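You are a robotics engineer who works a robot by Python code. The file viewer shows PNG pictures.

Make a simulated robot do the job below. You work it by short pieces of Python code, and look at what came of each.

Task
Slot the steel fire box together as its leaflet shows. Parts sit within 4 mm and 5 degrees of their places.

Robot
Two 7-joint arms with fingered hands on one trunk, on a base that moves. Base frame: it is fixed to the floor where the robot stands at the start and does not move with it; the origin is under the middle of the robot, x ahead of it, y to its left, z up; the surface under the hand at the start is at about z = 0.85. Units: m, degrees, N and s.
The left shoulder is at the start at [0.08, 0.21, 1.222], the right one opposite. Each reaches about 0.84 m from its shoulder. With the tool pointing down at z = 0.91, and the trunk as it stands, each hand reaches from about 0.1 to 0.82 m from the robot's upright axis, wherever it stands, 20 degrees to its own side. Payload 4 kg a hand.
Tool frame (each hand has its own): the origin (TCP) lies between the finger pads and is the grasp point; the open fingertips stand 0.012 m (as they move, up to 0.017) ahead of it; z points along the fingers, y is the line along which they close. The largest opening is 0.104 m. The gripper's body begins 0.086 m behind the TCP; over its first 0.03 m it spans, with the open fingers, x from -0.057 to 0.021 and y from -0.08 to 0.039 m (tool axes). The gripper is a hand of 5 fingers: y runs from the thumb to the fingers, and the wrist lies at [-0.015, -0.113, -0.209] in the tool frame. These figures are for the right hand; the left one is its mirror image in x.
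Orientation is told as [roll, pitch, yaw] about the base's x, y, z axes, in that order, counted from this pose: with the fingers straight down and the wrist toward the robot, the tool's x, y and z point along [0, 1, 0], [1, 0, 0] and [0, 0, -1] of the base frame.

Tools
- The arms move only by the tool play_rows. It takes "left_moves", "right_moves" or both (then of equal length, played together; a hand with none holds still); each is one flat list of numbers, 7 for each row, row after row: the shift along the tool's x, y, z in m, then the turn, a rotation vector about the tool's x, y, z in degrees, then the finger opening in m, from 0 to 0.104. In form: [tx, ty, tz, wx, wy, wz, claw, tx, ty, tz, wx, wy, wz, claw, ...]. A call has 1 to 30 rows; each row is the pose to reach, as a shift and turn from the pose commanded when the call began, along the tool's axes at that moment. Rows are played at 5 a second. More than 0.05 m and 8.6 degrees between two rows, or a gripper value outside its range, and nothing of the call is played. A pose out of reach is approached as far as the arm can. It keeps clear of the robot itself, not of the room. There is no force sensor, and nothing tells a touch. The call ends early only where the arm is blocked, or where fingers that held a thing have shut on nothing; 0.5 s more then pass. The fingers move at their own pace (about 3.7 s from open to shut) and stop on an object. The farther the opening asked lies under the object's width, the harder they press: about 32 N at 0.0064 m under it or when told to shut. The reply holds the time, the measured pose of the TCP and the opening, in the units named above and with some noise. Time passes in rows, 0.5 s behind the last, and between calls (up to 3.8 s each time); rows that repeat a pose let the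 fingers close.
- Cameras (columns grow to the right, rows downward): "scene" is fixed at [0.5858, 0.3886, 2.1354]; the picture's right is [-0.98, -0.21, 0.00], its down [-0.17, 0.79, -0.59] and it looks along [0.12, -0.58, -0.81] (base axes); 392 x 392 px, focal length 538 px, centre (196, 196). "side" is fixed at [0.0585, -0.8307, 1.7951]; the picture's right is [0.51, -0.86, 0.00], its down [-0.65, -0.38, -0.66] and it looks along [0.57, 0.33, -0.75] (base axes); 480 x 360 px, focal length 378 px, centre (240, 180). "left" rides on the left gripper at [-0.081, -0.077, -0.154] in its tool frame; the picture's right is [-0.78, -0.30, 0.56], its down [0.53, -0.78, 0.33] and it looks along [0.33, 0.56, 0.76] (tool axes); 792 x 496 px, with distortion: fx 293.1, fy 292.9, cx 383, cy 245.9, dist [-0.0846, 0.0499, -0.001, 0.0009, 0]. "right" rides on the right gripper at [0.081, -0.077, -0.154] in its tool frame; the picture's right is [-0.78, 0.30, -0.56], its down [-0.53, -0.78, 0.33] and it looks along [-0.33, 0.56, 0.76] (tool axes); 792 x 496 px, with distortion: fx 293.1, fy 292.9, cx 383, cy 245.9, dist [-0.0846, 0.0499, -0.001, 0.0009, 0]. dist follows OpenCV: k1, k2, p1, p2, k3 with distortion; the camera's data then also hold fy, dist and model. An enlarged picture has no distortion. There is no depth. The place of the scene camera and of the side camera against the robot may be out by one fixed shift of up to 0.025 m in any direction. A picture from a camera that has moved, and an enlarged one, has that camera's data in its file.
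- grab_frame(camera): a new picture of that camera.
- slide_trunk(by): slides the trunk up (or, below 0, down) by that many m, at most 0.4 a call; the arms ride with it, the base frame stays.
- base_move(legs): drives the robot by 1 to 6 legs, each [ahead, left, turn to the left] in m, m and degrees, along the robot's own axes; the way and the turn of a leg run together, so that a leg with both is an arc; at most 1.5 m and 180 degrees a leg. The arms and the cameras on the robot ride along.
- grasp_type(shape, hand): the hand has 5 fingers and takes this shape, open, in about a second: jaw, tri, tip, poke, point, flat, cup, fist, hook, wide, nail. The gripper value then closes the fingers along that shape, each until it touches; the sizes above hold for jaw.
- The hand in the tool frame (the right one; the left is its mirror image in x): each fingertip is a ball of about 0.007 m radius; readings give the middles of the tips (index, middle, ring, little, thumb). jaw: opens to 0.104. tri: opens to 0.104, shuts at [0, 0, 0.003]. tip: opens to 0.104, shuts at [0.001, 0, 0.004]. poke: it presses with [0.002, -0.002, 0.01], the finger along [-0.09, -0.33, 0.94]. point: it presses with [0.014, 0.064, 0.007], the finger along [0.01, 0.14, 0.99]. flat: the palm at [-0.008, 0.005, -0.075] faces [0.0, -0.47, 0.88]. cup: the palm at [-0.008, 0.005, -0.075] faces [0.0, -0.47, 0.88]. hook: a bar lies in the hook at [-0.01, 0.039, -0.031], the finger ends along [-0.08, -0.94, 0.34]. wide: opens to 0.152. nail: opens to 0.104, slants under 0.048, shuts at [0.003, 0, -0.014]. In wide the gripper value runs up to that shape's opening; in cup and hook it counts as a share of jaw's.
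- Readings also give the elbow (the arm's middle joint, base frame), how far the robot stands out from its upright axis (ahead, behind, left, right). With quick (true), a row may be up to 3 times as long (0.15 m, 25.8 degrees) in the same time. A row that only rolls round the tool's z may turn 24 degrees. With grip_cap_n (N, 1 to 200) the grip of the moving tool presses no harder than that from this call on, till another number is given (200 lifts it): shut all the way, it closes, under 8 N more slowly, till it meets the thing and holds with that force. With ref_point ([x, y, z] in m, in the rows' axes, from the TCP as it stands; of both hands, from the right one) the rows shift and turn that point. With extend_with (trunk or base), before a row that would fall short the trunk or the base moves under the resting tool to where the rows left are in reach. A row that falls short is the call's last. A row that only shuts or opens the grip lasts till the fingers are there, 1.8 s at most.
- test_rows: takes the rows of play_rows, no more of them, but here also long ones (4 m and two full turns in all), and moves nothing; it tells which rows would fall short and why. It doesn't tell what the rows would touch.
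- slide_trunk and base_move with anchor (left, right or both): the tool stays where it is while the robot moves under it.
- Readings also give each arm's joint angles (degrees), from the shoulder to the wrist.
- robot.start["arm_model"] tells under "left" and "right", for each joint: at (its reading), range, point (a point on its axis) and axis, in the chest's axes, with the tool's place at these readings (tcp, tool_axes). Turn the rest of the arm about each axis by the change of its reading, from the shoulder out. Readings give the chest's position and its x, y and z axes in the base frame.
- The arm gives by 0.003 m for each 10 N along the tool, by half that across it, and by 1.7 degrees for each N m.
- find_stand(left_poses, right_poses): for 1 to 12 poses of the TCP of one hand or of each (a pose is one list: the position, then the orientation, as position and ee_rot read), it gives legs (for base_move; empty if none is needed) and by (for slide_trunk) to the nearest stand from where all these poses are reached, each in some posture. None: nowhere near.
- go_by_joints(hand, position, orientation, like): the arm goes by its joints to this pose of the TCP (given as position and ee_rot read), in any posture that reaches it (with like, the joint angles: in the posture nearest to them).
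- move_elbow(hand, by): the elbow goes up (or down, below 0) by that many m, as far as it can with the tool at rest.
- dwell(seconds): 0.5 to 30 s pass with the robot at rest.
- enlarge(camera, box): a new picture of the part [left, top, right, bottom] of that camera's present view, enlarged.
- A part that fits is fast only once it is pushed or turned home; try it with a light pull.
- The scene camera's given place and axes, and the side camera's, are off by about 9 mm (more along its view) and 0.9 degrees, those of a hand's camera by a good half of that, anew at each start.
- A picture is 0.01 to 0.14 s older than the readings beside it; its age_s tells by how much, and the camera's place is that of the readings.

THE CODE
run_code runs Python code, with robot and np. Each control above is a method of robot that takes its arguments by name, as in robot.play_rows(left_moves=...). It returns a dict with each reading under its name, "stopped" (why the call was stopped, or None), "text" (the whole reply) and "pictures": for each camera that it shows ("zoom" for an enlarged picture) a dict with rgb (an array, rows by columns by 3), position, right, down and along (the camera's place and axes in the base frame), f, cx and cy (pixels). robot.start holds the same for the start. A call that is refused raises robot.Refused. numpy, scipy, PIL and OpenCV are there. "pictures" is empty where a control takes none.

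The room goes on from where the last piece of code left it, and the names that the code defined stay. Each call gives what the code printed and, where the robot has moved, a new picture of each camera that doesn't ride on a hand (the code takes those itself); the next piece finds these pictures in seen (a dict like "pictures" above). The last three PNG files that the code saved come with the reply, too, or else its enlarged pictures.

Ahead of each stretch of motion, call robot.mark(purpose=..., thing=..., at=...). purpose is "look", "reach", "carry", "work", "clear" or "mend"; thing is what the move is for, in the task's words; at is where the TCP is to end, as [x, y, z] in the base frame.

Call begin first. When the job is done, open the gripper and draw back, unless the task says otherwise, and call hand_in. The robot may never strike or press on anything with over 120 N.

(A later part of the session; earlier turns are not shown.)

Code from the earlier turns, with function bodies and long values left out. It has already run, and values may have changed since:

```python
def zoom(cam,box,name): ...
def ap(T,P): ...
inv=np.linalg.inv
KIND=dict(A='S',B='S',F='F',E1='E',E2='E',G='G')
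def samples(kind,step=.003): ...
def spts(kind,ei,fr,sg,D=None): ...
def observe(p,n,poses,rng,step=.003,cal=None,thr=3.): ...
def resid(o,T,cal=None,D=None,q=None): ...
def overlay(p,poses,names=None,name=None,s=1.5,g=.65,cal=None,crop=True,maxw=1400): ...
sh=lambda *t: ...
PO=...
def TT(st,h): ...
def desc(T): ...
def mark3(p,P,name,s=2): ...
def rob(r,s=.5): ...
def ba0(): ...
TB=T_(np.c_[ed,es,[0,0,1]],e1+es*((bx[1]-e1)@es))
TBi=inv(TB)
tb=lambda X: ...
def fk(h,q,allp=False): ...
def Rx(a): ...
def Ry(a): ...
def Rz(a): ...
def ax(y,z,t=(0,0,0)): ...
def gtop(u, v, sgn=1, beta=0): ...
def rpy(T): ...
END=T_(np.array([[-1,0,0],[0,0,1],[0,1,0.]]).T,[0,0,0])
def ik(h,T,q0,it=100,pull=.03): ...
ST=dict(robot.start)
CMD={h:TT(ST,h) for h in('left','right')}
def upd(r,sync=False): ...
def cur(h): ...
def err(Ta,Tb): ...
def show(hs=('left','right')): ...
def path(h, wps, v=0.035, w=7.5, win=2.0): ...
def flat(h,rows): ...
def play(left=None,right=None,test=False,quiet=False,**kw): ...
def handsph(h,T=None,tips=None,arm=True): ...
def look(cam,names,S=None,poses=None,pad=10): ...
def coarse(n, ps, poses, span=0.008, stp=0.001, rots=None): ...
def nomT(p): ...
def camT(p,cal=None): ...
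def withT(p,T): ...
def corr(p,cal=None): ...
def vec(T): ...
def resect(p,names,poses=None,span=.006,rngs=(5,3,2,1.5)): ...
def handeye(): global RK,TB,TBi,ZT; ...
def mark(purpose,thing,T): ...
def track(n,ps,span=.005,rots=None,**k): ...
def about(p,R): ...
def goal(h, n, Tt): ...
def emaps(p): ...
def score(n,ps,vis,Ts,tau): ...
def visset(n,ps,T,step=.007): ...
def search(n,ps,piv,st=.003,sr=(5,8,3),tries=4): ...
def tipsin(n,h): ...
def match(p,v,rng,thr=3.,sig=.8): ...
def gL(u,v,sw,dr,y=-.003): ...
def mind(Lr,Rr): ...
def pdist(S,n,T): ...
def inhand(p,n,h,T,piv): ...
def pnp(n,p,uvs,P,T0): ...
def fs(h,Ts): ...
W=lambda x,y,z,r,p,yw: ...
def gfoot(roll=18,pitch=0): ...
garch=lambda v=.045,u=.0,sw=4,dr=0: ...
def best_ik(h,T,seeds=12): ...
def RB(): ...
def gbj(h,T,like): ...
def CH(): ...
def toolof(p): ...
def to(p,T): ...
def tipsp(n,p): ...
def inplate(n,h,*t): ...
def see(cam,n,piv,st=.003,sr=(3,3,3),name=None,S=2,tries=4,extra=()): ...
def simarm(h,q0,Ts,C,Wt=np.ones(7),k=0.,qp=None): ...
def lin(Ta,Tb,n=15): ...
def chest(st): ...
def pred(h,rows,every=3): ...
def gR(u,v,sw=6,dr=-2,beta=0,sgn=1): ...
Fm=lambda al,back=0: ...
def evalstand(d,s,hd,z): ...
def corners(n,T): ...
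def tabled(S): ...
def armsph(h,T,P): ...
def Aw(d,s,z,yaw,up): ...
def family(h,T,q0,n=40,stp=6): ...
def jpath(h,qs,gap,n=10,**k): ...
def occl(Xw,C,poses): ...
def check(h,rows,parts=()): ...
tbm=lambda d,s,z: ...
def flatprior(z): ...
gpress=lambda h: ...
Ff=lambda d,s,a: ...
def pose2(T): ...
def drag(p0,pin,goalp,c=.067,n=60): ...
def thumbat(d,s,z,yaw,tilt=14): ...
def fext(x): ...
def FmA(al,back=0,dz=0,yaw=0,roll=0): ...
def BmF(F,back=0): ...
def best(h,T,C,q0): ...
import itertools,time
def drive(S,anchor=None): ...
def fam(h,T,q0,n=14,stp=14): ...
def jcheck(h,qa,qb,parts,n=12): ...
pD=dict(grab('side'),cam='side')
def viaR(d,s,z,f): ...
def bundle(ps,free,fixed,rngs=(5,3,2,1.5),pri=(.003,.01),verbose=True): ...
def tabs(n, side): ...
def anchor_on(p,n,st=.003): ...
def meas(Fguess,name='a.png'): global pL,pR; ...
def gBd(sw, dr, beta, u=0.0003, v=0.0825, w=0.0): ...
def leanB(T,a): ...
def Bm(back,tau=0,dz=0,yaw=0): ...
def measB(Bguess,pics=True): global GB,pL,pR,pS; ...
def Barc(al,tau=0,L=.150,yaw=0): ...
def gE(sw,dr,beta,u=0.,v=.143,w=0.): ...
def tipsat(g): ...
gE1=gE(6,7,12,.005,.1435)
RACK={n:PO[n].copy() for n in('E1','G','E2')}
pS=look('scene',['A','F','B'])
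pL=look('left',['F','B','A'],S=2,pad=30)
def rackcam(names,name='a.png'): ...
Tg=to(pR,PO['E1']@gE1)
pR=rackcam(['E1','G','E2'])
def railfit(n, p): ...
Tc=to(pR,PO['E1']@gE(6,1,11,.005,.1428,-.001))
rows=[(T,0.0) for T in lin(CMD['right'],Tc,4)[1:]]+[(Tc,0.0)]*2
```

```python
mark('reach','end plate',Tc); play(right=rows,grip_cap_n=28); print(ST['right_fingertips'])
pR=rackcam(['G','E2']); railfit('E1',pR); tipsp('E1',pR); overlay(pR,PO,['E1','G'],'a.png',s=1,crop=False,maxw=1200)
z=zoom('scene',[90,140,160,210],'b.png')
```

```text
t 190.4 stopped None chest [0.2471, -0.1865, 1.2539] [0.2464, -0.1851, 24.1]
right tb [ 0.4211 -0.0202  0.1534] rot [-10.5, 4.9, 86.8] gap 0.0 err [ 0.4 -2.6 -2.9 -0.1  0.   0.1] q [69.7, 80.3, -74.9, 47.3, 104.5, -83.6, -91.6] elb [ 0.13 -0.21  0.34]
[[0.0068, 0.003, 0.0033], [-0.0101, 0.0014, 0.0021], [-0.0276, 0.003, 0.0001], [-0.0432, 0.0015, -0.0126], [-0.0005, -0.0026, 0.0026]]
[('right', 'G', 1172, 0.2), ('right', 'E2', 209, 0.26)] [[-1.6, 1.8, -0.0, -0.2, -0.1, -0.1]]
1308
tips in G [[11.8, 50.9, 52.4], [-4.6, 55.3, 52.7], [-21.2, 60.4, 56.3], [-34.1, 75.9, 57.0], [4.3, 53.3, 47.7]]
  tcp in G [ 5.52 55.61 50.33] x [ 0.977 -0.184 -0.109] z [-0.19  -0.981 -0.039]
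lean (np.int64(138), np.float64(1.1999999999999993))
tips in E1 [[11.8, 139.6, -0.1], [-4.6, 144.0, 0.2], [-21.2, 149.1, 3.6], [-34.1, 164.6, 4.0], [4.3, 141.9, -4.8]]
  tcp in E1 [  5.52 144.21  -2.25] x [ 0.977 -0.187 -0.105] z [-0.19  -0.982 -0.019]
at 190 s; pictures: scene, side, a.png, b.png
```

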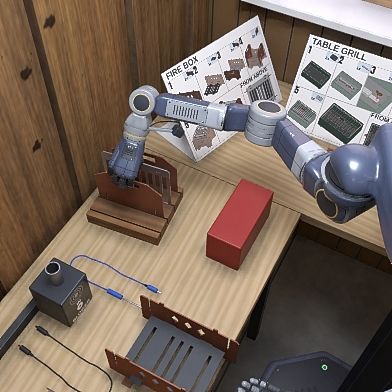

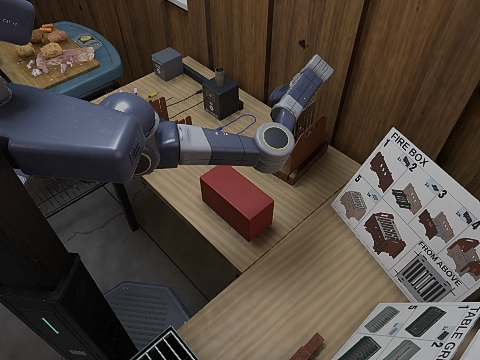

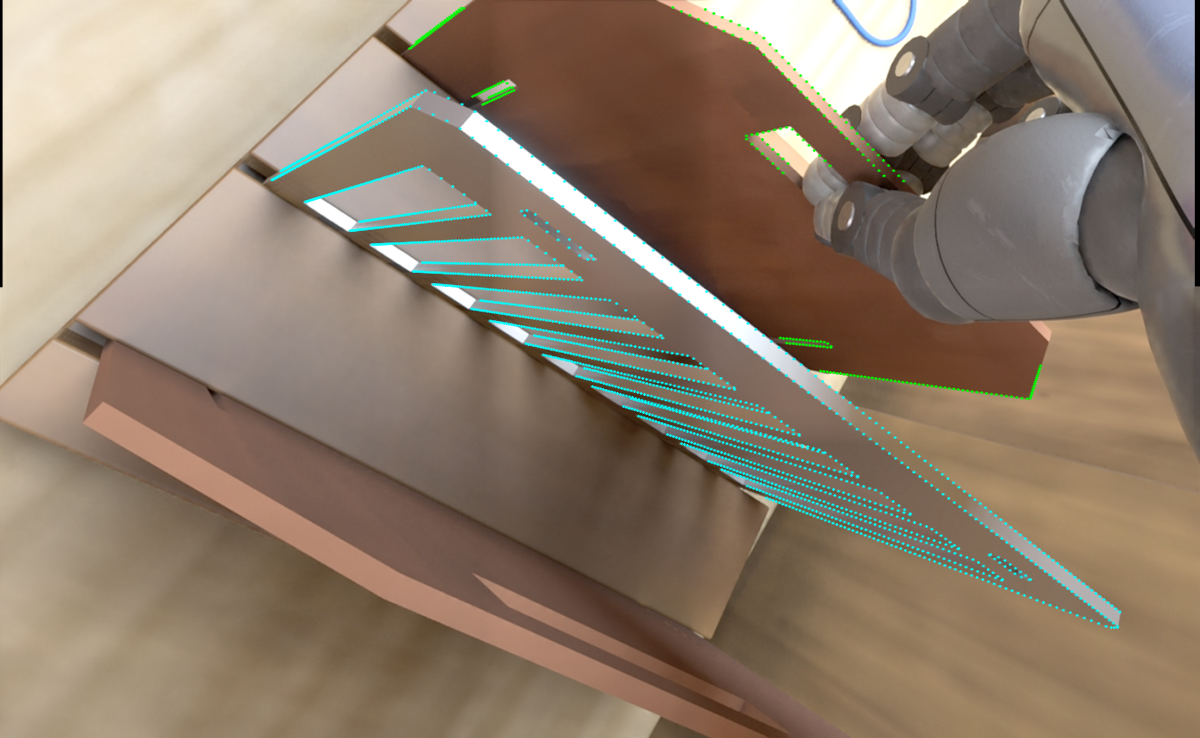

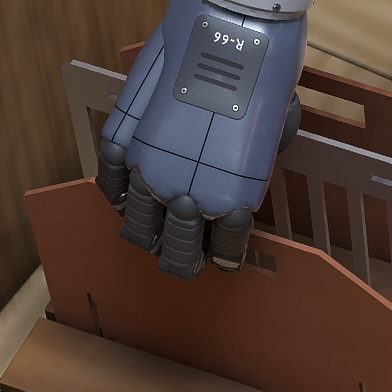

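```python
R0_=CMD['right']; E0=PO['E1'].copy()
rows=path('right',[(tbm(0,.0005,.012)@R0_,0,.005),(tbm(0,.001,.04)@R0_,0,.01),(tbm(-.002,.006,.06)@R0_,0,.012)]); c,t_=check('right',rows,['G'])
mark('carry','end plate',rows[-1][0]); play(right=rows); print(ST['right_fingertips'])
PO['E1']=tbm(-.002,.006,.058)@E0
pR=see('right','E1',(0,.15,0),st=.0015,sr=(2,3,2),name='a.png',extra=['G'])
pS=look('scene',['E1','G','E2']); bundle([pR,pS],['E1'],['G','E2']); tipsp('E1',pR); print(desc(TBi@PO['E1'])); overlay(pS,PO,['E1','G'],'b.png',s=1)
```

```text
right elbow [[0.13, -0.21, 0.35], [0.14, -0.21, 0.36], [0.14, -0.21, 0.38], [0.14, -0.21, 0.38]] q end [ 69.  86. -73.  47. 107. -88. -87.] min marg [38. 38. 72. 45. 57. 27. 80.] err 0.0000
9 rows; table/side/box/grill [0.143 0.275 0.173 0.267] other arm 0.269 {'G': np.float64(0.02)} every row is in reach
t 192.6 stopped None chest [0.2473, -0.1864, 1.2539] [0.2464, -0.185, 24.1]
right tb [ 0.4198 -0.0119  0.2165] rot [-10.4, 4.7, 86.5] gap 0.0 err [ 1.2 -0.3  0.2  0.1  0.2 -0.3] q [69.1, 86.4, -72.7, 48.2, 107.0, -87.9, -86.9] elb [ 0.14 -0.21  0.37]
[[0.0079, 0.0049, 0.0046], [-0.0101, 0.0014, 0.0021], [-0.0282, 0.0004, 0.0009], [-0.0412, -0.0005, -0.013], [0.0006, -0.0018, 0.0013]]
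E1 scores [0.25 0.25 0.38 0.38] E1 [('right', 291, 0.19)]
E1 vs guess [  1.39  -3.06   3.63  -1.38  -1.17 -10.56] | pos [ 0.428  -0.0222  0.0707] yaw 175.88 uz -1.14 wz -4.13 vz 85.71
tips in E1 [[12.2, 139.1, -0.5], [-5.3, 144.8, 1.0], [-22.5, 149.2, 5.0], [-32.6, 165.3, 7.1], [4.0, 143.7, -5.0]]
  tcp in E1 [  4.21 145.07  -3.18] x [ 0.944 -0.18  -0.275] z [-0.175 -0.984  0.041]
[('right', 'E1', 289, 0.19), ('right', 'G', 1079, 0.17), ('right', 'E2', 165, 0.26), ('scene', 'E1', 366, 0.13), ('scene', 'G', 376, 0.14), ('scene', 'E2', 171, 0.15)] [[0.2, 1.1, -1.2, -0.1, -0.1, 0.1], [3.5, 1.3, 1.2, 0.0, 0.1, -0.2]]
tips in E1 [[12.3, 138.8, -0.3], [-5.3, 144.6, 1.2], [-22.4, 149.0, 5.2], [-32.5, 165.1, 7.3], [4.1, 143.5, -4.8]]
  tcp in E1 [  4.25 144.84  -3.  ] x [ 0.945 -0.18  -0.274] z [-0.176 -0.984  0.04 ]
pos [ 0.428  -0.0212  0.0699] yaw 176.06 uz -1.17 wz -4.14 vz 85.70
at 193 s; pictures: scene, side, a.png, b.png
```

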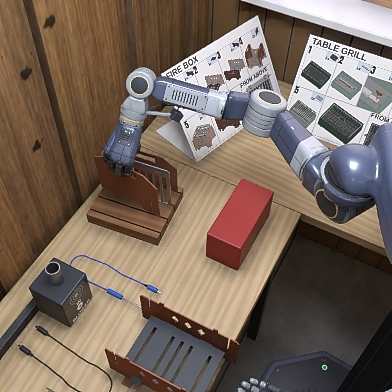

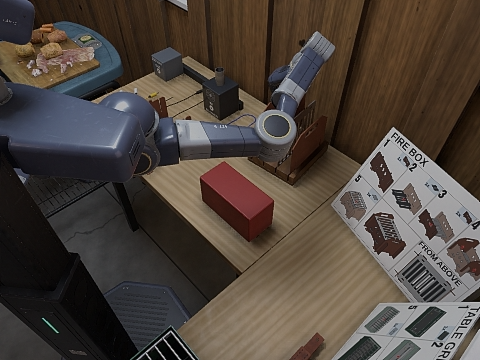

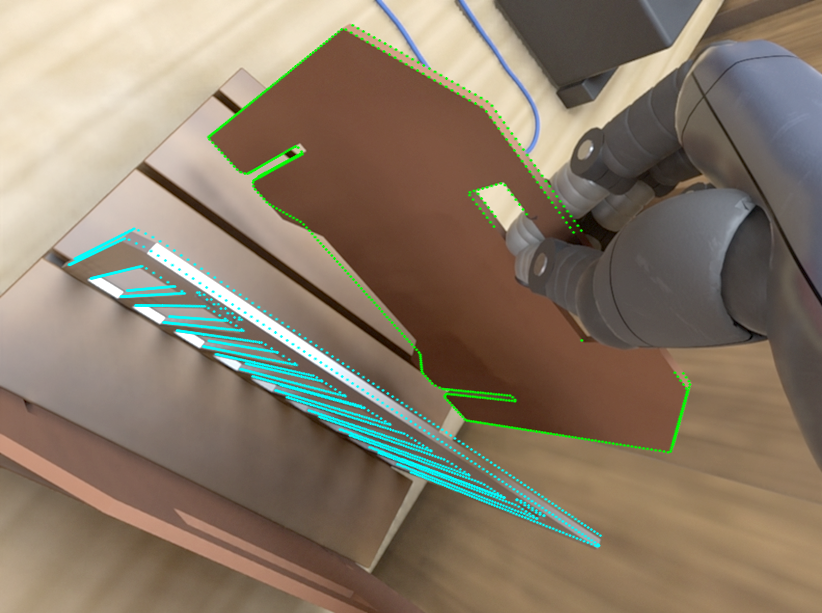

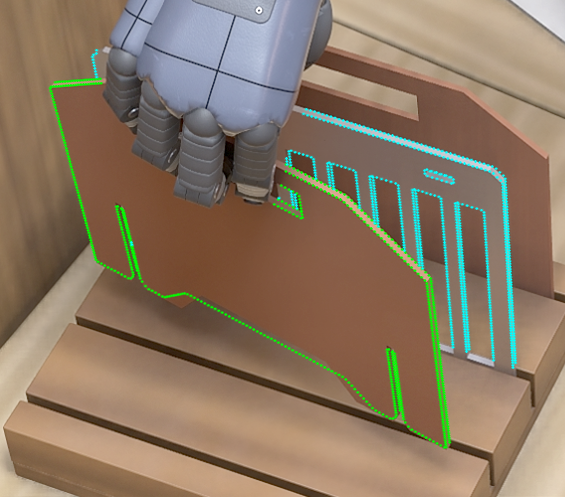

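```python
def Em(k,h):   # k=+1 far end, -1 near end; h: bottom edge over its seat
    a=tb(ap(PO['A'],[k*.105,0,0]))[0]; b=tb(ap(PO['B'],[-k*.105,0,0]))[0]; m=(a+b)/2
    return TB@sh(m[0],m[1],h)@Rz(np.degrees(np.arctan2(*(a-b)[1::-1]))-180)@END
gEh=gE(15,-7,10,.0035,.142,-.003); print(np.round(err(gEh,inv(PO['E1'])@toolof(pR)),1))
Th=to(pR,Em(1,.134)@gEh); mid=lin(CMD['right'],Th,11)[5]; mid=tbm(.01,-.01,.035)@mid
rows=path('right',[(tbm(-.008,.025,.012)@CMD['right'],0,.014),(mid,0,.028),(tbm(.012,-.03,.018)@Th,0,.028),(tbm(0,0,.012)@Th,0,.014),(Th,0,.006)],w=6.5,win=3.3); c,t_=check('right',rows,['G'])
Gc=inv(Th)@Em(1,.134); EP=spts('E',*samples('E',.004))[0]
def plate_clear(n,Ts,parts):
    P=spts(KIND[n],*samples(KIND[n],.004))[0]
    return {k:round(float(min(pdist(np.c_[ap(T,P),np.zeros(len(P))],k,PO[k]) for T in Ts)),4) for k in parts}
print(plate_clear('E1',[T@Gc for T,g_ in rows],['G','A','B'])); print(np.round([tb((T@Gc)[:3,3])[0] for T,g_ in rows[::3]],2).tolist())
```

```text
[-0.2  0.1 -0.4 -4.8 -0.1  0.2]
right elbow [[0.14, -0.21, 0.38], [0.13, -0.22, 0.38], [0.13, -0.23, 0.41], [0.15, -0.17, 0.47], [0.17, -0.05, 0.51], [0.16, 0.02, 0.5], [0.16, 0.02, 0.5]] q end [ 22. 109. -94.  86.  67. -95.  82.] min marg [34. 13. 53. 46. 57. 19. 85.] err 0.0000
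24 rows; table/side/box/grill [0.201 0.319 0.203 0.269] other arm 0.269 {'G': np.float64(0.053)} every row is in reach
{'G': 0.022, 'A': 0.0143, 'B': 0.0143}
[[0.43, -0.03, 0.07], [0.41, -0.0, 0.08], [0.38, 0.05, 0.11], [0.34, 0.11, 0.13], [0.29, 0.18, 0.14], [0.25, 0.24, 0.15], [0.22, 0.29, 0.15], [0.21, 0.31, 0.14]]
at 193 s; pictures: scene, side
```

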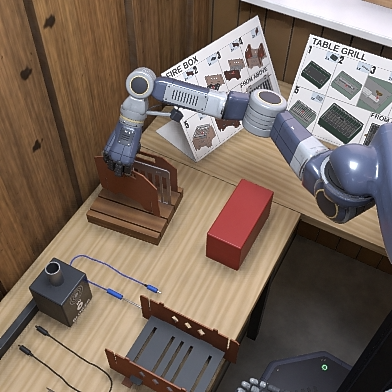

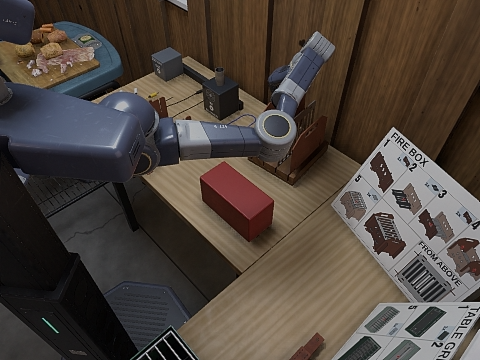

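```python
mark('carry','end plate',Th); play(right=rows); print(ST['right_fingertips'])
def endrel(n,k):
    for sd,su,eu in(('A',k*.105,.075),('B',-k*.105,-.075)):
        S0=tb(ap(PO[sd],[su,.122,0]))[0]; E=tb(ap(PO[n],[[eu,0,0],[eu,.062,0]])); print('  ',sd,'slot mouth (d,s,z) over side top',np.round((E[0]-S0)*1000,1),'slot end',np.round((E[1]-S0)*1000,1))
    print('  ',np.round(err(TBi@PO[n],TBi@Em(k,0)),2))
def measE(n,k,guess,pics=True,free=()):
    global pR,pL,pS,pD
    PO[n]=guess; fixed=[x for x in['A','B','F']+(['E1'] if n=='E2' else []) if x not in free]
    pR=look('right',[n,'A','B','F'],S=2.5,pad=30); pR['nom']=camT(pR); search(n,[pR],(0,.15,0),st=.002,sr=(3,4,2)); X=inv(camT(pR))@PO[n]; tipsp(n,pR)
    bundle([pR],[],['A','B','F'],rngs=(10,7,5,3,2),verbose=False); PO[n]=camT(pR)@X; bundle([pR],[n],fixed,rngs=(3,2,1.5)); endrel(n,k)
    pL=look('left',[n,'A','B','F'],S=2,pad=20); pS=look('scene',[n,'A','B','F']); pD=look('side',[n,'A','B','F'])
    for p in(pL,pS,pD): bundle([p],[],['A','B','F'],rngs=(8,5,3,2),verbose=False)
    bundle([pR,pL,pS,pD],[n]+list(free),fixed,rngs=(3,2,1.5)); endrel(n,k)
    if pics:
        overlay(pR,PO,[n,'A','B'],'a.png',s=1,crop=False,maxw=1000); overlay(pL,PO,[n,'A','B'],'b.png',s=1,crop=False,maxw=900); overlay(pD,PO,[n,'A','B'],'c.png',s=1.3)
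measE('E1',1,Em(1,.134))
```

```text
t 197.9 stopped None chest [0.247, -0.1848, 1.2539] [0.2464, -0.185, 24.1]
right tb [0.2117 0.3156 0.2796] rot [-11.5, -4.0, 0.7] gap 0.0 err [ 1.3  0.2 -1.4  0.1  0.2  0.1] q [22.2, 101.8, -85.9, 86.6, 59.1, -101.7, 78.8] elb [0.17 0.02 0.46]
[[0.0064, 0.0056, 0.004], [-0.0101, 0.0014, 0.0021], [-0.0271, 0.0002, 0.0001], [-0.0412, -0.0005, -0.013], [-0.0001, -0.0005, 0.0017]]
E1 scores [0.31 0.31 0.31 0.31] E1 [('right', 297, 0.15)]
E1 vs guess [ 3.05  1.23  1.32  0.08 -0.68  0.33] | pos [0.2155 0.31   0.1353] yaw 90.27 uz 0.08 wz 0.68 vz 89.31
tips in E1 [[11.2, 139.4, 1.3], [-5.3, 144.3, 1.3], [-21.3, 149.5, 4.3], [-32.6, 165.1, 5.9], [3.7, 142.6, -3.1]]
  tcp in E1 [  4.27 144.28  -2.87] x [ 0.946 -0.197 -0.258] z [-0.174 -0.979  0.108]
[('right', 'E1', 297, 0.14), ('right', 'A', 301, 0.22), ('right', 'B', 258, 0.18), ('right', 'F', 402, 0.31)] [[-0.1, 0.2, 0.1, -0.0, 0.1, 0.0]]
   A slot mouth (d,s,z) over side top [ 2.   1.4 13.4] slot end [ 1.3  1.4 75.4]
   B slot mouth (d,s,z) over side top [ 2.8  0.9 13.3] slot end [ 2.2  0.8 75.3]
   [  2.42   1.15 135.33   0.03  -0.58   0.35]
[('right', 'E1', 293, 0.23), ('right', 'A', 294, 0.27), ('right', 'B', 254, 0.19), ('right', 'F', 406, 0.29), ('left', 'E1', 176, 0.1), ('left', 'A', 377, 0.19), ('left', 'B', 286, 0.13), ('left', 'F', 513, 0.1), ('scene', 'E1', 246, 0.15), ('scene', 'A', 324, 0.16), ('scene', 'B', 451, 0.13), ('scene', 'F', 430, 0.31), ('side', 'E1', 35, 0.1), ('side', 'B', 40, 0.07), ('side', 'F', 20, 0.12)] [[0.1, 0.2, 0.1, -0.0, 0.1, 0.0], [-1.9, -1.2, -1.6, -0.0, 0.0, 0.1], [0.7, 0.5, 0.6, -0.0, 0.0, -0.0], [0.3, -0.6, 0.1, -0.0, -0.0, 0.0]]
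   A slot mouth (d,s,z) over side top [ 1.6  1.3 13.1] slot end [ 1.2  1.4 75.1]
   B slot mouth (d,s,z) over side top [ 2.7  0.8 13.2] slot end [ 2.3  0.9 75.2]
   [  2.18   1.1  135.13  -0.03  -0.37   0.42]
at 198 s; pictures: scene, side, a.png, b.png, c.png
```

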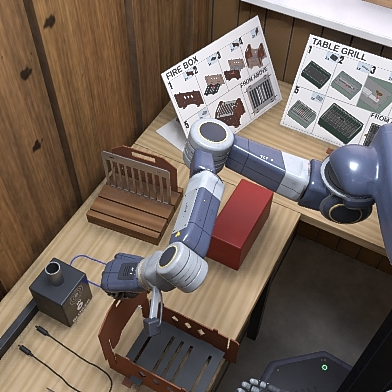

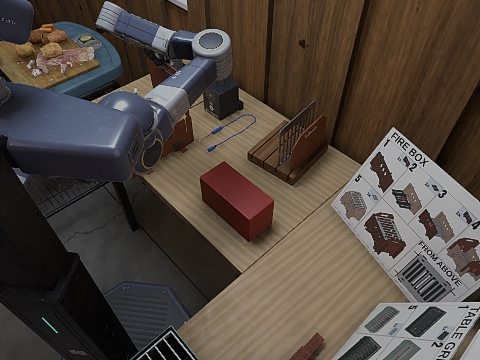

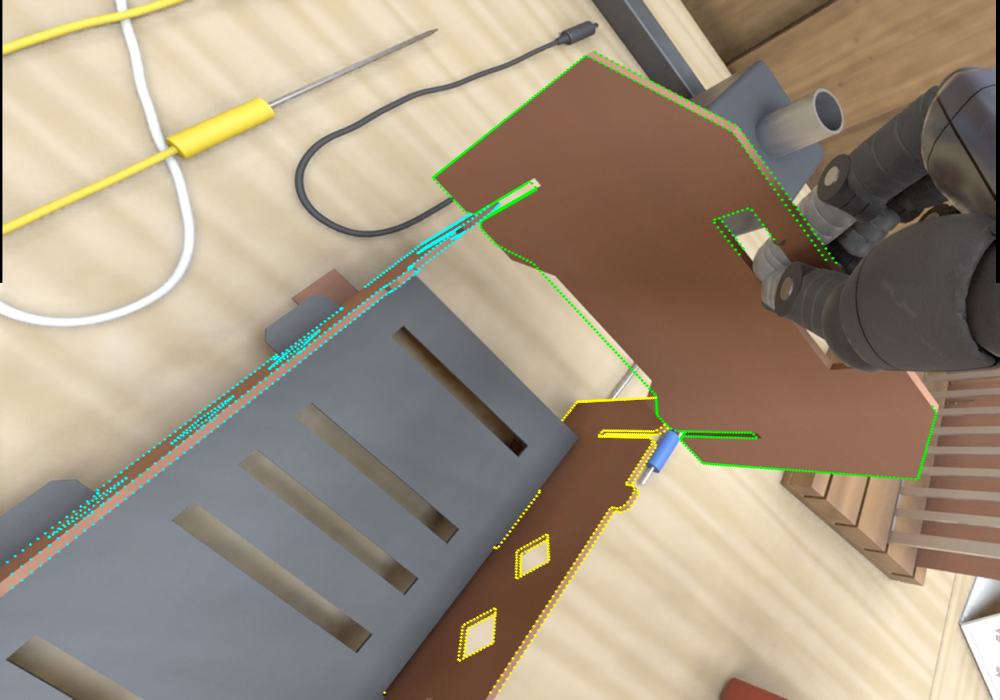

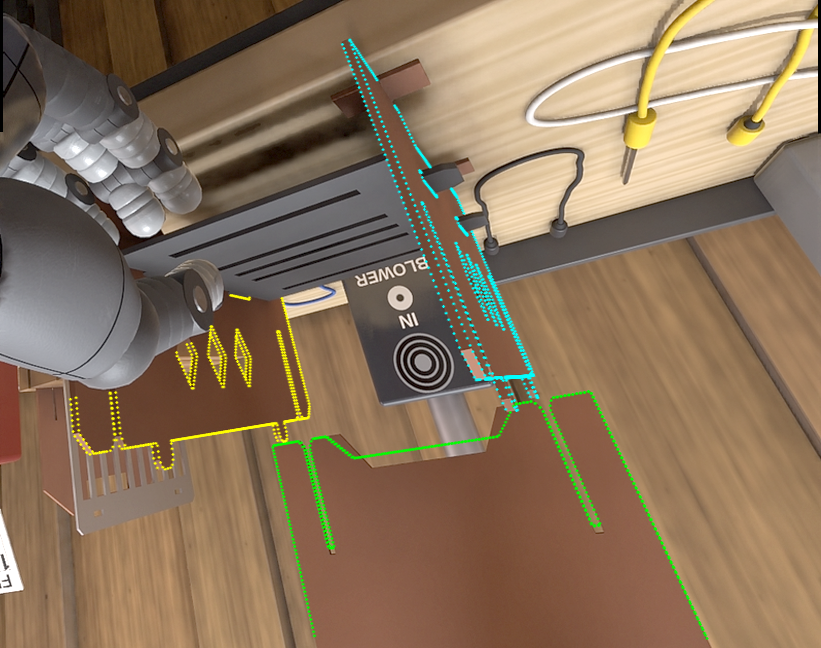

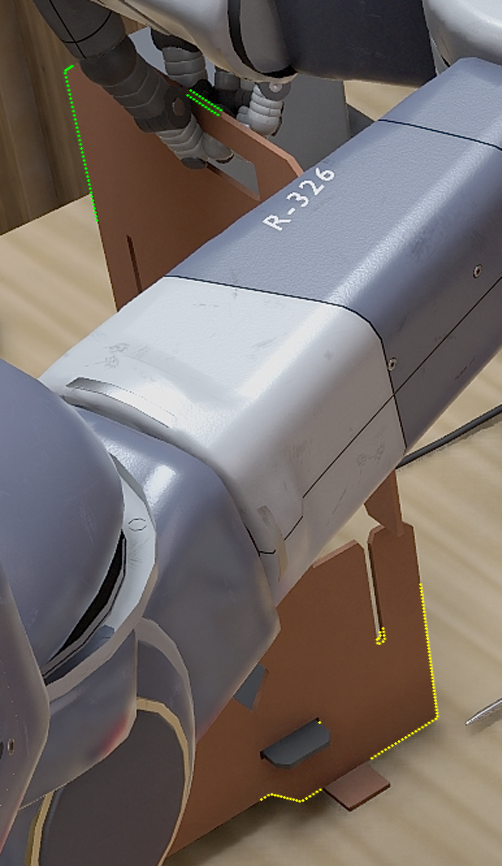

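```python
c0=PO['E1'][:3,3]; T1=tbm(-.0018,-.0011,-.006)@about(c0,Rz(-.4))@CMD['right']; T2=tbm(0,0,-.019)@T1
rows=path('right',[(T1,0,.003),(T2,0,.004)],win=3); mark('work','end plate',T2); play(right=rows); measE('E1',1,Em(1,.110))
```

```text
t 200.2 stopped None chest [0.247, -0.1848, 1.2539] [0.2464, -0.185, 24.1]
right tb [0.209  0.3141 0.2559] rot [-11.9, -4.0, 0.2] gap 0.0 err [ 0.4 -0.3 -0.1 -0.3  0.1 -0. ] q [21.9, 98.9, -88.0, 87.6, 56.8, -101.2, 81.1] elb [0.18 0.02 0.45]
E1 scores [0.33 0.33 0.33 0.33] E1 [('right', 276, 0.15)]
E1 vs guess [ 1.14 -2.34  0.34 -0.8  -0.68 -0.22] | pos [0.2136 0.3064 0.1103] yaw 89.71 uz -0.80 wz 0.68 vz 88.95
tips in E1 [[11.2, 139.2, 0.3], [-5.1, 144.2, 1.2], [-21.2, 150.0, 4.8], [-32.5, 164.8, 5.8], [3.9, 142.6, -3.2]]
  tcp in E1 [  4.46 144.27  -2.94] x [ 0.947 -0.189 -0.259] z [-0.166 -0.98   0.109]
[('right', 'E1', 277, 0.15), ('right', 'A', 272, 0.22), ('right', 'B', 238, 0.21), ('right', 'F', 387, 0.32)] [[-0.3, 0.3, 0.3, -0.0, 0.1, -0.0]]
   A slot mouth (d,s,z) over side top [  0.7  -2.1 -12.6] slot end [ 0.1 -1.2 49.4]
   B slot mouth (d,s,z) over side top [  0.   -2.6 -10.4] slot end [-0.6 -1.7 51.6]
   [  0.42  -2.31 110.51  -0.83  -0.61  -0.25]
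[('right', 'E1', 278, 0.17), ('right', 'A', 272, 0.25), ('right', 'B', 238, 0.22), ('right', 'F', 387, 0.33), ('left', 'E1', 163, 0.15), ('left', 'A', 362, 0.19), ('left', 'B', 280, 0.12), ('left', 'F', 512, 0.1), ('scene', 'E1', 237, 0.07), ('scene', 'A', 303, 0.15), ('scene', 'B', 407, 0.13), ('scene', 'F', 446, 0.3), ('side', 'E1', 24, 0.14), ('side', 'B', 33, 0.07), ('side', 'F', 16, 0.16)] [[-0.1, 0.4, 0.2, -0.0, 0.1, -0.0], [-1.9, -1.3, -1.6, -0.0, 0.0, 0.1], [0.7, 0.4, 0.7, -0.0, 0.0, -0.0], [0.2, -0.0, -0.3, 0.0, 0.0, -0.0]]
   A slot mouth (d,s,z) over side top [  0.7  -2.1 -12.7] slot end [ 0.1 -1.1 49.3]
   B slot mouth (d,s,z) over side top [ -0.   -2.6 -10.4] slot end [-0.6 -1.6 51.6]
   [  0.39  -2.29 110.39  -0.86  -0.55  -0.25]
at 200 s; pictures: scene, side, a.png, b.png, c.png
```

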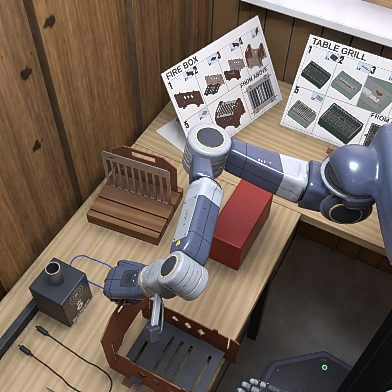

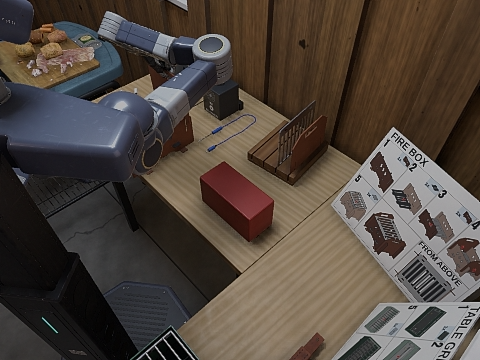

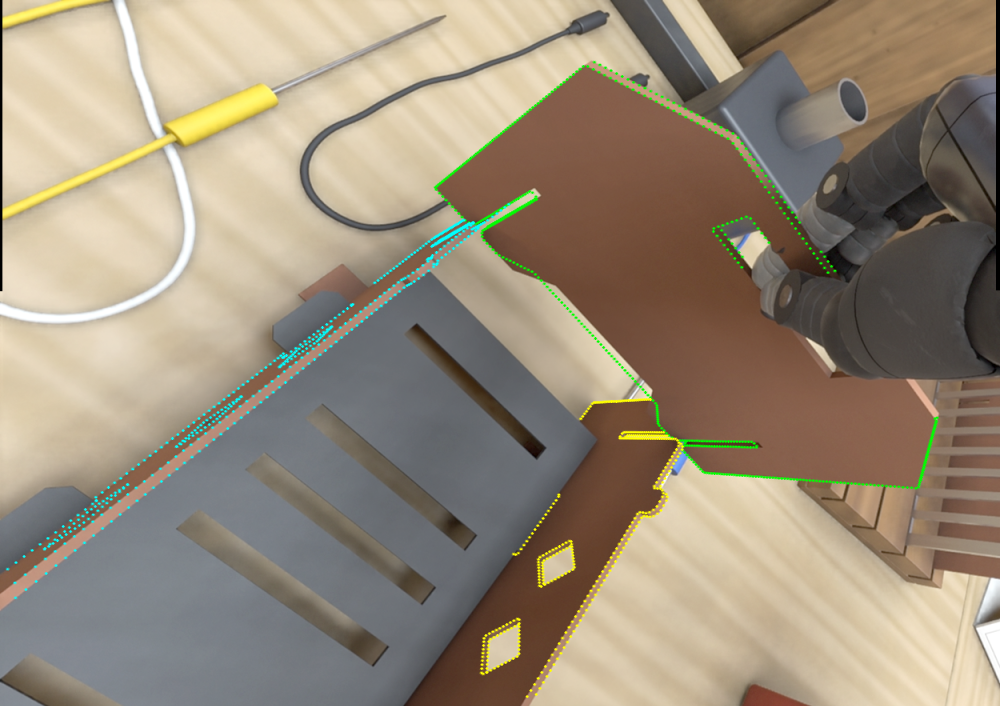

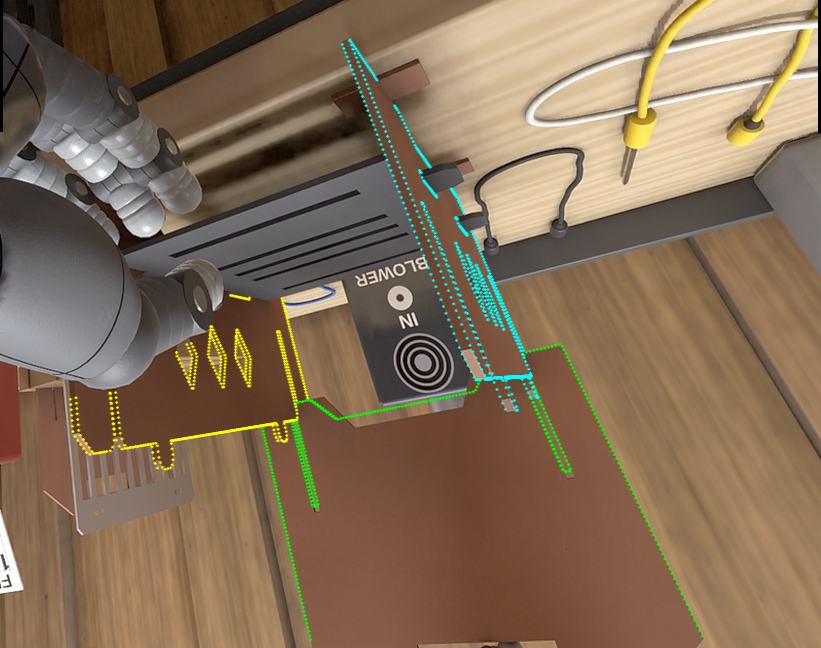

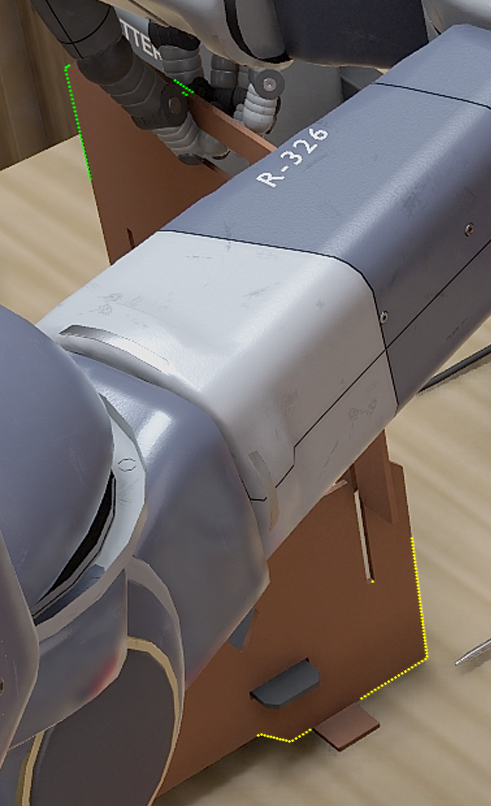

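```python
T2=goal('right','E1',Em(1,.067)); T1=goal('right','E1',Em(1,.095))
rows=path('right',[(T1,0,.006),(T2,0,.008)],win=2); mark('work','end plate',T2); play(right=rows); measE('E1',1,Em(1,.067),pics=False); overlay(pL,PO,['E1','A','B'],'b.png',s=1,crop=False,maxw=900)
```

```text
t 202.5 stopped None chest [0.247, -0.1849, 1.2535] [0.2464, -0.185, 24.1]
right tb [0.21   0.3142 0.2117] rot [-10.8, -3.6, 0.2] gap 0.0 err [ 0.4 -0.2 -1.1 -0.2  0.2 -0.2] q [22.7, 94.5, -91.9, 88.9, 53.5, -97.2, 84.6] elb [0.18 0.02 0.43]
E1 scores [0.32 0.33 0.33 0.33] E1 [('right', 232, 0.15)]
E1 vs guess [ 1.05 -0.04 -1.38  0.12  0.15  0.71] | pos [0.2136 0.3087 0.0656] yaw 90.65 uz 0.13 wz -0.15 vz 89.81
tips in E1 [[11.9, 139.1, 1.0], [-5.2, 144.2, 1.3], [-20.7, 149.4, 4.6], [-32.7, 164.7, 5.3], [3.9, 142.5, -3.0]]
  tcp in E1 [  4.44 144.21  -2.77] x [ 0.951 -0.19  -0.243] z [-0.167 -0.98   0.11 ]
[('right', 'E1', 234, 0.14), ('right', 'A', 253, 0.29), ('right', 'B', 180, 0.24), ('right', 'F', 360, 0.34)] [[-0.9, 0.4, 1.3, 0.0, 0.2, -0.0]]
   A slot mouth (d,s,z) over side top [ -1.7   0.1 -55.2] slot end [-1.3  0.   6.8]
   B slot mouth (d,s,z) over side top [  0.1  -0.4 -55.4] slot end [ 0.4 -0.5  6.6]
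   [-0.77 -0.13 66.7   0.09  0.3   0.67]
[('right', 'E1', 232, 0.18), ('right', 'A', 255, 0.31), ('right', 'B', 180, 0.27), ('right', 'F', 360, 0.36), ('left', 'E1', 217, 0.18), ('left', 'A', 355, 0.19), ('left', 'B', 254, 0.17), ('left', 'F', 512, 0.1), ('scene', 'E1', 186, 0.09), ('scene', 'A', 251, 0.16), ('scene', 'B', 316, 0.13), ('scene', 'F', 439, 0.28), ('side', 'E1', 18, 0.05), ('side', 'B', 23, 0.07), ('side', 'F', 4, 0.16)] [[-0.6, 0.5, 1.3, -0.0, 0.2, -0.0], [-1.8, -1.1, -1.5, -0.0, 0.0, 0.1], [0.6, 0.1, 0.7, 0.0, 0.0, -0.0], [0.1, -0.4, 0.1, -0.0, -0.0, 0.0]]
   A slot mouth (d,s,z) over side top [ -1.5   0.1 -55.3] slot end [-1.2  0.1  6.7]
   B slot mouth (d,s,z) over side top [  0.1  -0.4 -55.4] slot end [ 0.4 -0.4  6.6]
   [-0.69 -0.1  66.59  0.05  0.33  0.62]
at 202 s; pictures: scene, side, b.png
```

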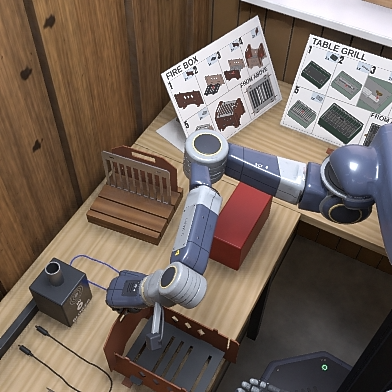

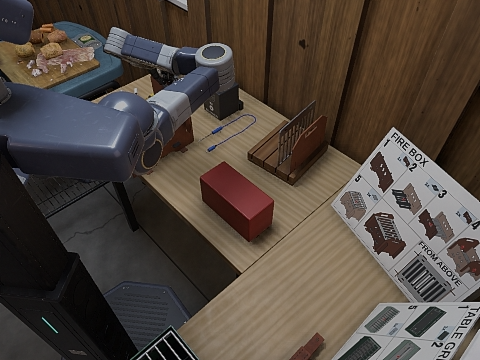

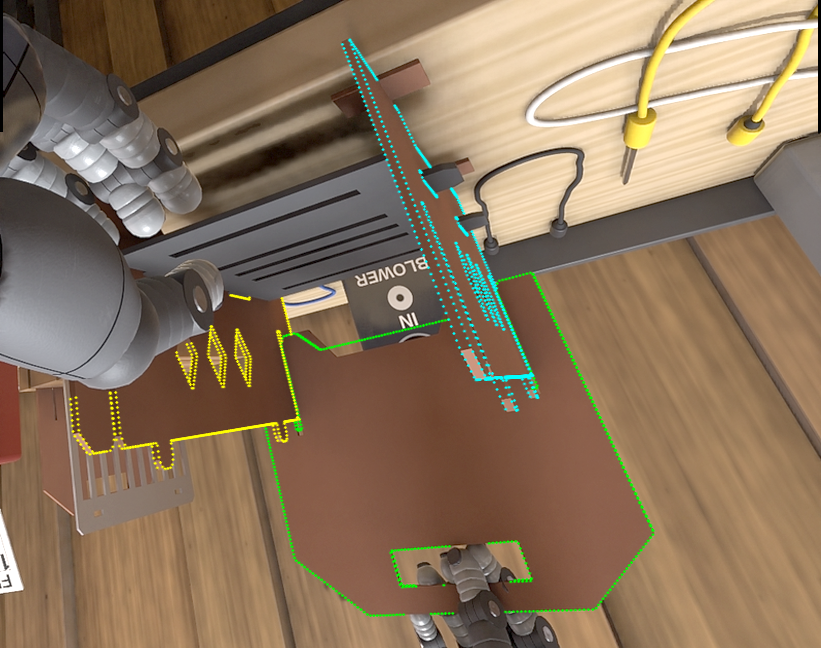

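```python
T1=goal('right','E1',Em(1,.064)); T2=goal('right','E1',Em(1,.052))
rows=path('right',[(T1,0,.002),(T2,0,.004)],win=1.5); mark('work','end plate',T2); play(right=rows); measE('E1',1,Em(1,.052),pics=False)
```

```text
t 204.2 stopped None chest [0.2479, -0.1853, 1.253] [0.2464, -0.185, 24.1]
right tb [0.2105 0.3134 0.1984] rot [-10.6, -3.9, -0.3] gap 0.0 err [ 1.  -1.3  0.2  0.1  0.3 -0.1] q [22.3, 93.4, -93.7, 88.7, 52.4, -96.2, 86.4] elb [0.18 0.02 0.42]
E1 scores [0.33 0.33 0.33 0.33] E1 [('right', 221, 0.15)]
E1 vs guess [ 0.34 -0.07 -0.19 -0.19 -0.06  0.47] | pos [0.2128 0.3087 0.0518] yaw 90.41 uz -0.19 wz 0.06 vz 89.80
tips in E1 [[11.5, 139.6, 1.2], [-5.0, 144.1, 1.1], [-22.2, 148.8, 5.3], [-32.7, 164.4, 5.0], [4.1, 142.5, -3.2]]
  tcp in E1 [  4.63 144.23  -2.91] x [ 0.954 -0.182 -0.237] z [-0.16  -0.981  0.107]
[('right', 'E1', 220, 0.15), ('right', 'A', 247, 0.29), ('right', 'B', 166, 0.19), ('right', 'F', 359, 0.32)] [[-0.2, 0.0, 0.7, -0.0, 0.0, 0.0]]
   A slot mouth (d,s,z) over side top [ -0.4   0.1 -69.7] slot end [-0.5  0.3 -7.7]
   B slot mouth (d,s,z) over side top [  0.8  -0.4 -69.1] slot end [ 0.7 -0.2 -7.1]
   [ 0.23 -0.15 52.57 -0.22 -0.06  0.49]
[('right', 'E1', 220, 0.18), ('right', 'A', 248, 0.28), ('right', 'B', 166, 0.22), ('right', 'F', 360, 0.32), ('left', 'E1', 203, 0.17), ('left', 'A', 349, 0.2), ('left', 'B', 247, 0.2), ('left', 'F', 514, 0.09), ('scene', 'E1', 180, 0.17), ('scene', 'A', 273, 0.17), ('scene', 'B', 302, 0.12), ('scene', 'F', 438, 0.31), ('side', 'E1', 23, 0.06), ('side', 'B', 20, 0.07)] [[-0.4, 0.1, 0.7, -0.0, -0.0, 0.0], [-1.9, -1.1, -1.7, -0.0, 0.0, 0.1], [2.2, 0.3, 0.8, -0.0, 0.1, -0.0], [0.1, -0.1, -0.0, 0.0, 0.0, -0.0]]
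   A slot mouth (d,s,z) over side top [ -0.4   0.2 -69.7] slot end [-0.5  0.4 -7.7]
   B slot mouth (d,s,z) over side top [  0.9  -0.3 -69.2] slot end [ 0.7 -0.1 -7.2]
   [ 0.29 -0.04 52.52 -0.18 -0.12  0.5 ]
at 204 s; pictures: scene, side, 1080_zoom.png, 1081_zoom.png, 1082_zoom.png
```

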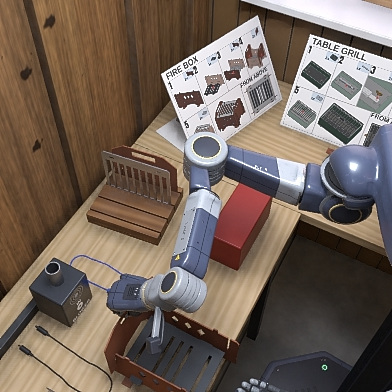

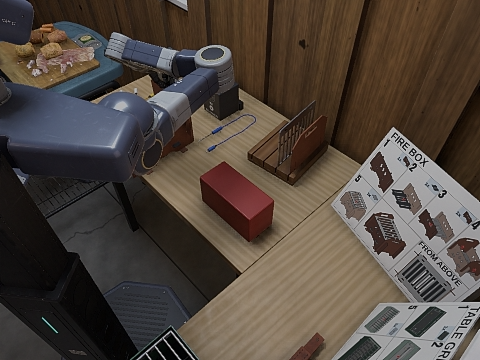

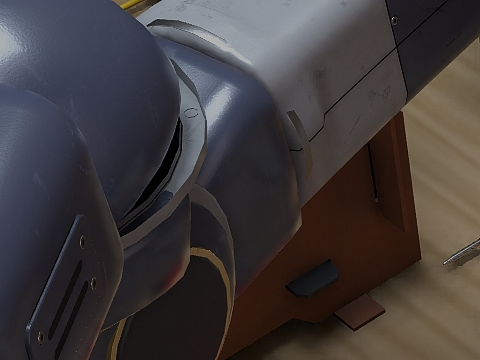

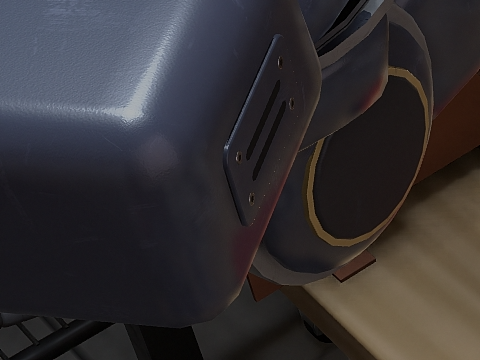

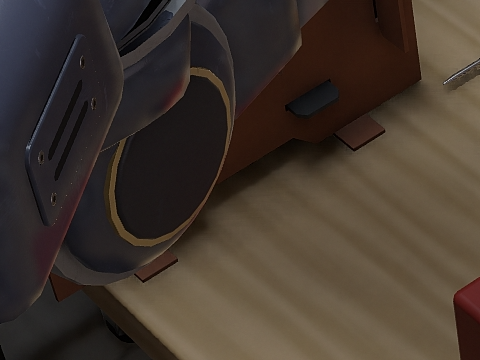

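```python
T1=goal('right','E1',Em(1,.006)); T2=goal('right','E1',Em(1,-.004))
rows=path('right',[(T1,0,.008),(T2,0,.003)],win=1.5); mark('work','end plate',T2); play(right=rows); measE('E1',1,Em(1,0))
```

```text
t 206.9 stopped None chest [0.2471, -0.1848, 1.2547] [0.2464, -0.185, 24.1]
right tb [0.2099 0.3147 0.1414] rot [-10.5, -4.3, -0.6] gap 0.0 err [ 0.4  0.4 -0.3  0.2 -0.2  0.1] q [21.4, 88.0, -100.0, 87.7, 47.4, -91.8, 91.3] elb [0.18 0.03 0.39]
E1 scores [0.33 0.33 0.33 0.34] E1 [('right', 156, 0.15)]
E1 vs guess [ 2.15  0.69 -3.6   0.05 -0.68 -0.12] | pos [ 0.2146  0.3094 -0.0036] yaw 89.82 uz 0.05 wz 0.68 vz 89.32
tips in E1 [[10.5, 138.5, 1.0], [-4.7, 143.8, 1.0], [-21.3, 147.8, 4.2], [-32.4, 164.2, 5.1], [4.4, 142.3, -3.3]]
  tcp in E1 [  4.92 143.97  -3.01] x [ 0.953 -0.181 -0.241] z [-0.16  -0.982  0.105]
[('right', 'E1', 157, 0.15), ('right', 'A', 215, 0.27), ('right', 'B', 127, 0.22), ('right', 'F', 362, 0.34)] [[-0.4, -0.1, 0.6, -0.0, 0.1, -0.0]]
   A slot mouth (d,s,z) over side top [   1.4    0.3 -125.2] slot end [  0.8   0.3 -63.2]
   B slot mouth (d,s,z) over side top [   1.    -0.2 -125.1] slot end [  0.4  -0.2 -63.1]
   [ 1.2   0.05 -3.14 -0.03 -0.54 -0.12]
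[('right', 'E1', 157, 0.15), ('right', 'A', 217, 0.3), ('right', 'B', 127, 0.29), ('right', 'F', 368, 0.36), ('left', 'E1', 159, 0.08), ('left', 'A', 313, 0.16), ('left', 'B', 229, 0.16), ('left', 'F', 514, 0.1), ('scene', 'E1', 159, 0.09), ('scene', 'A', 282, 0.17), ('scene', 'B', 191, 0.13), ('scene', 'F', 406, 0.37), ('side', 'E1', 53, 0.08), ('side', 'B', 17, 0.06)] [[-0.6, 0.0, 0.5, -0.1, 0.1, 0.0], [-1.8, -1.1, -1.5, -0.0, 0.1, 0.1], [2.0, -0.1, 0.9, 0.0, 0.1, -0.0], [0.1, -0.0, -0.1, -0.0, -0.0, 0.0]]
   A slot mouth (d,s,z) over side top [   1.4    0.3 -125.3] slot end [  0.7   0.4 -63.3]
   B slot mouth (d,s,z) over side top [   1.    -0.2 -125. ] slot end [  0.4  -0.2 -63. ]
   [ 1.21  0.03 -3.18 -0.07 -0.58 -0.12]
at 207 s; pictures: scene, side, a.png, b.png, c.png
```

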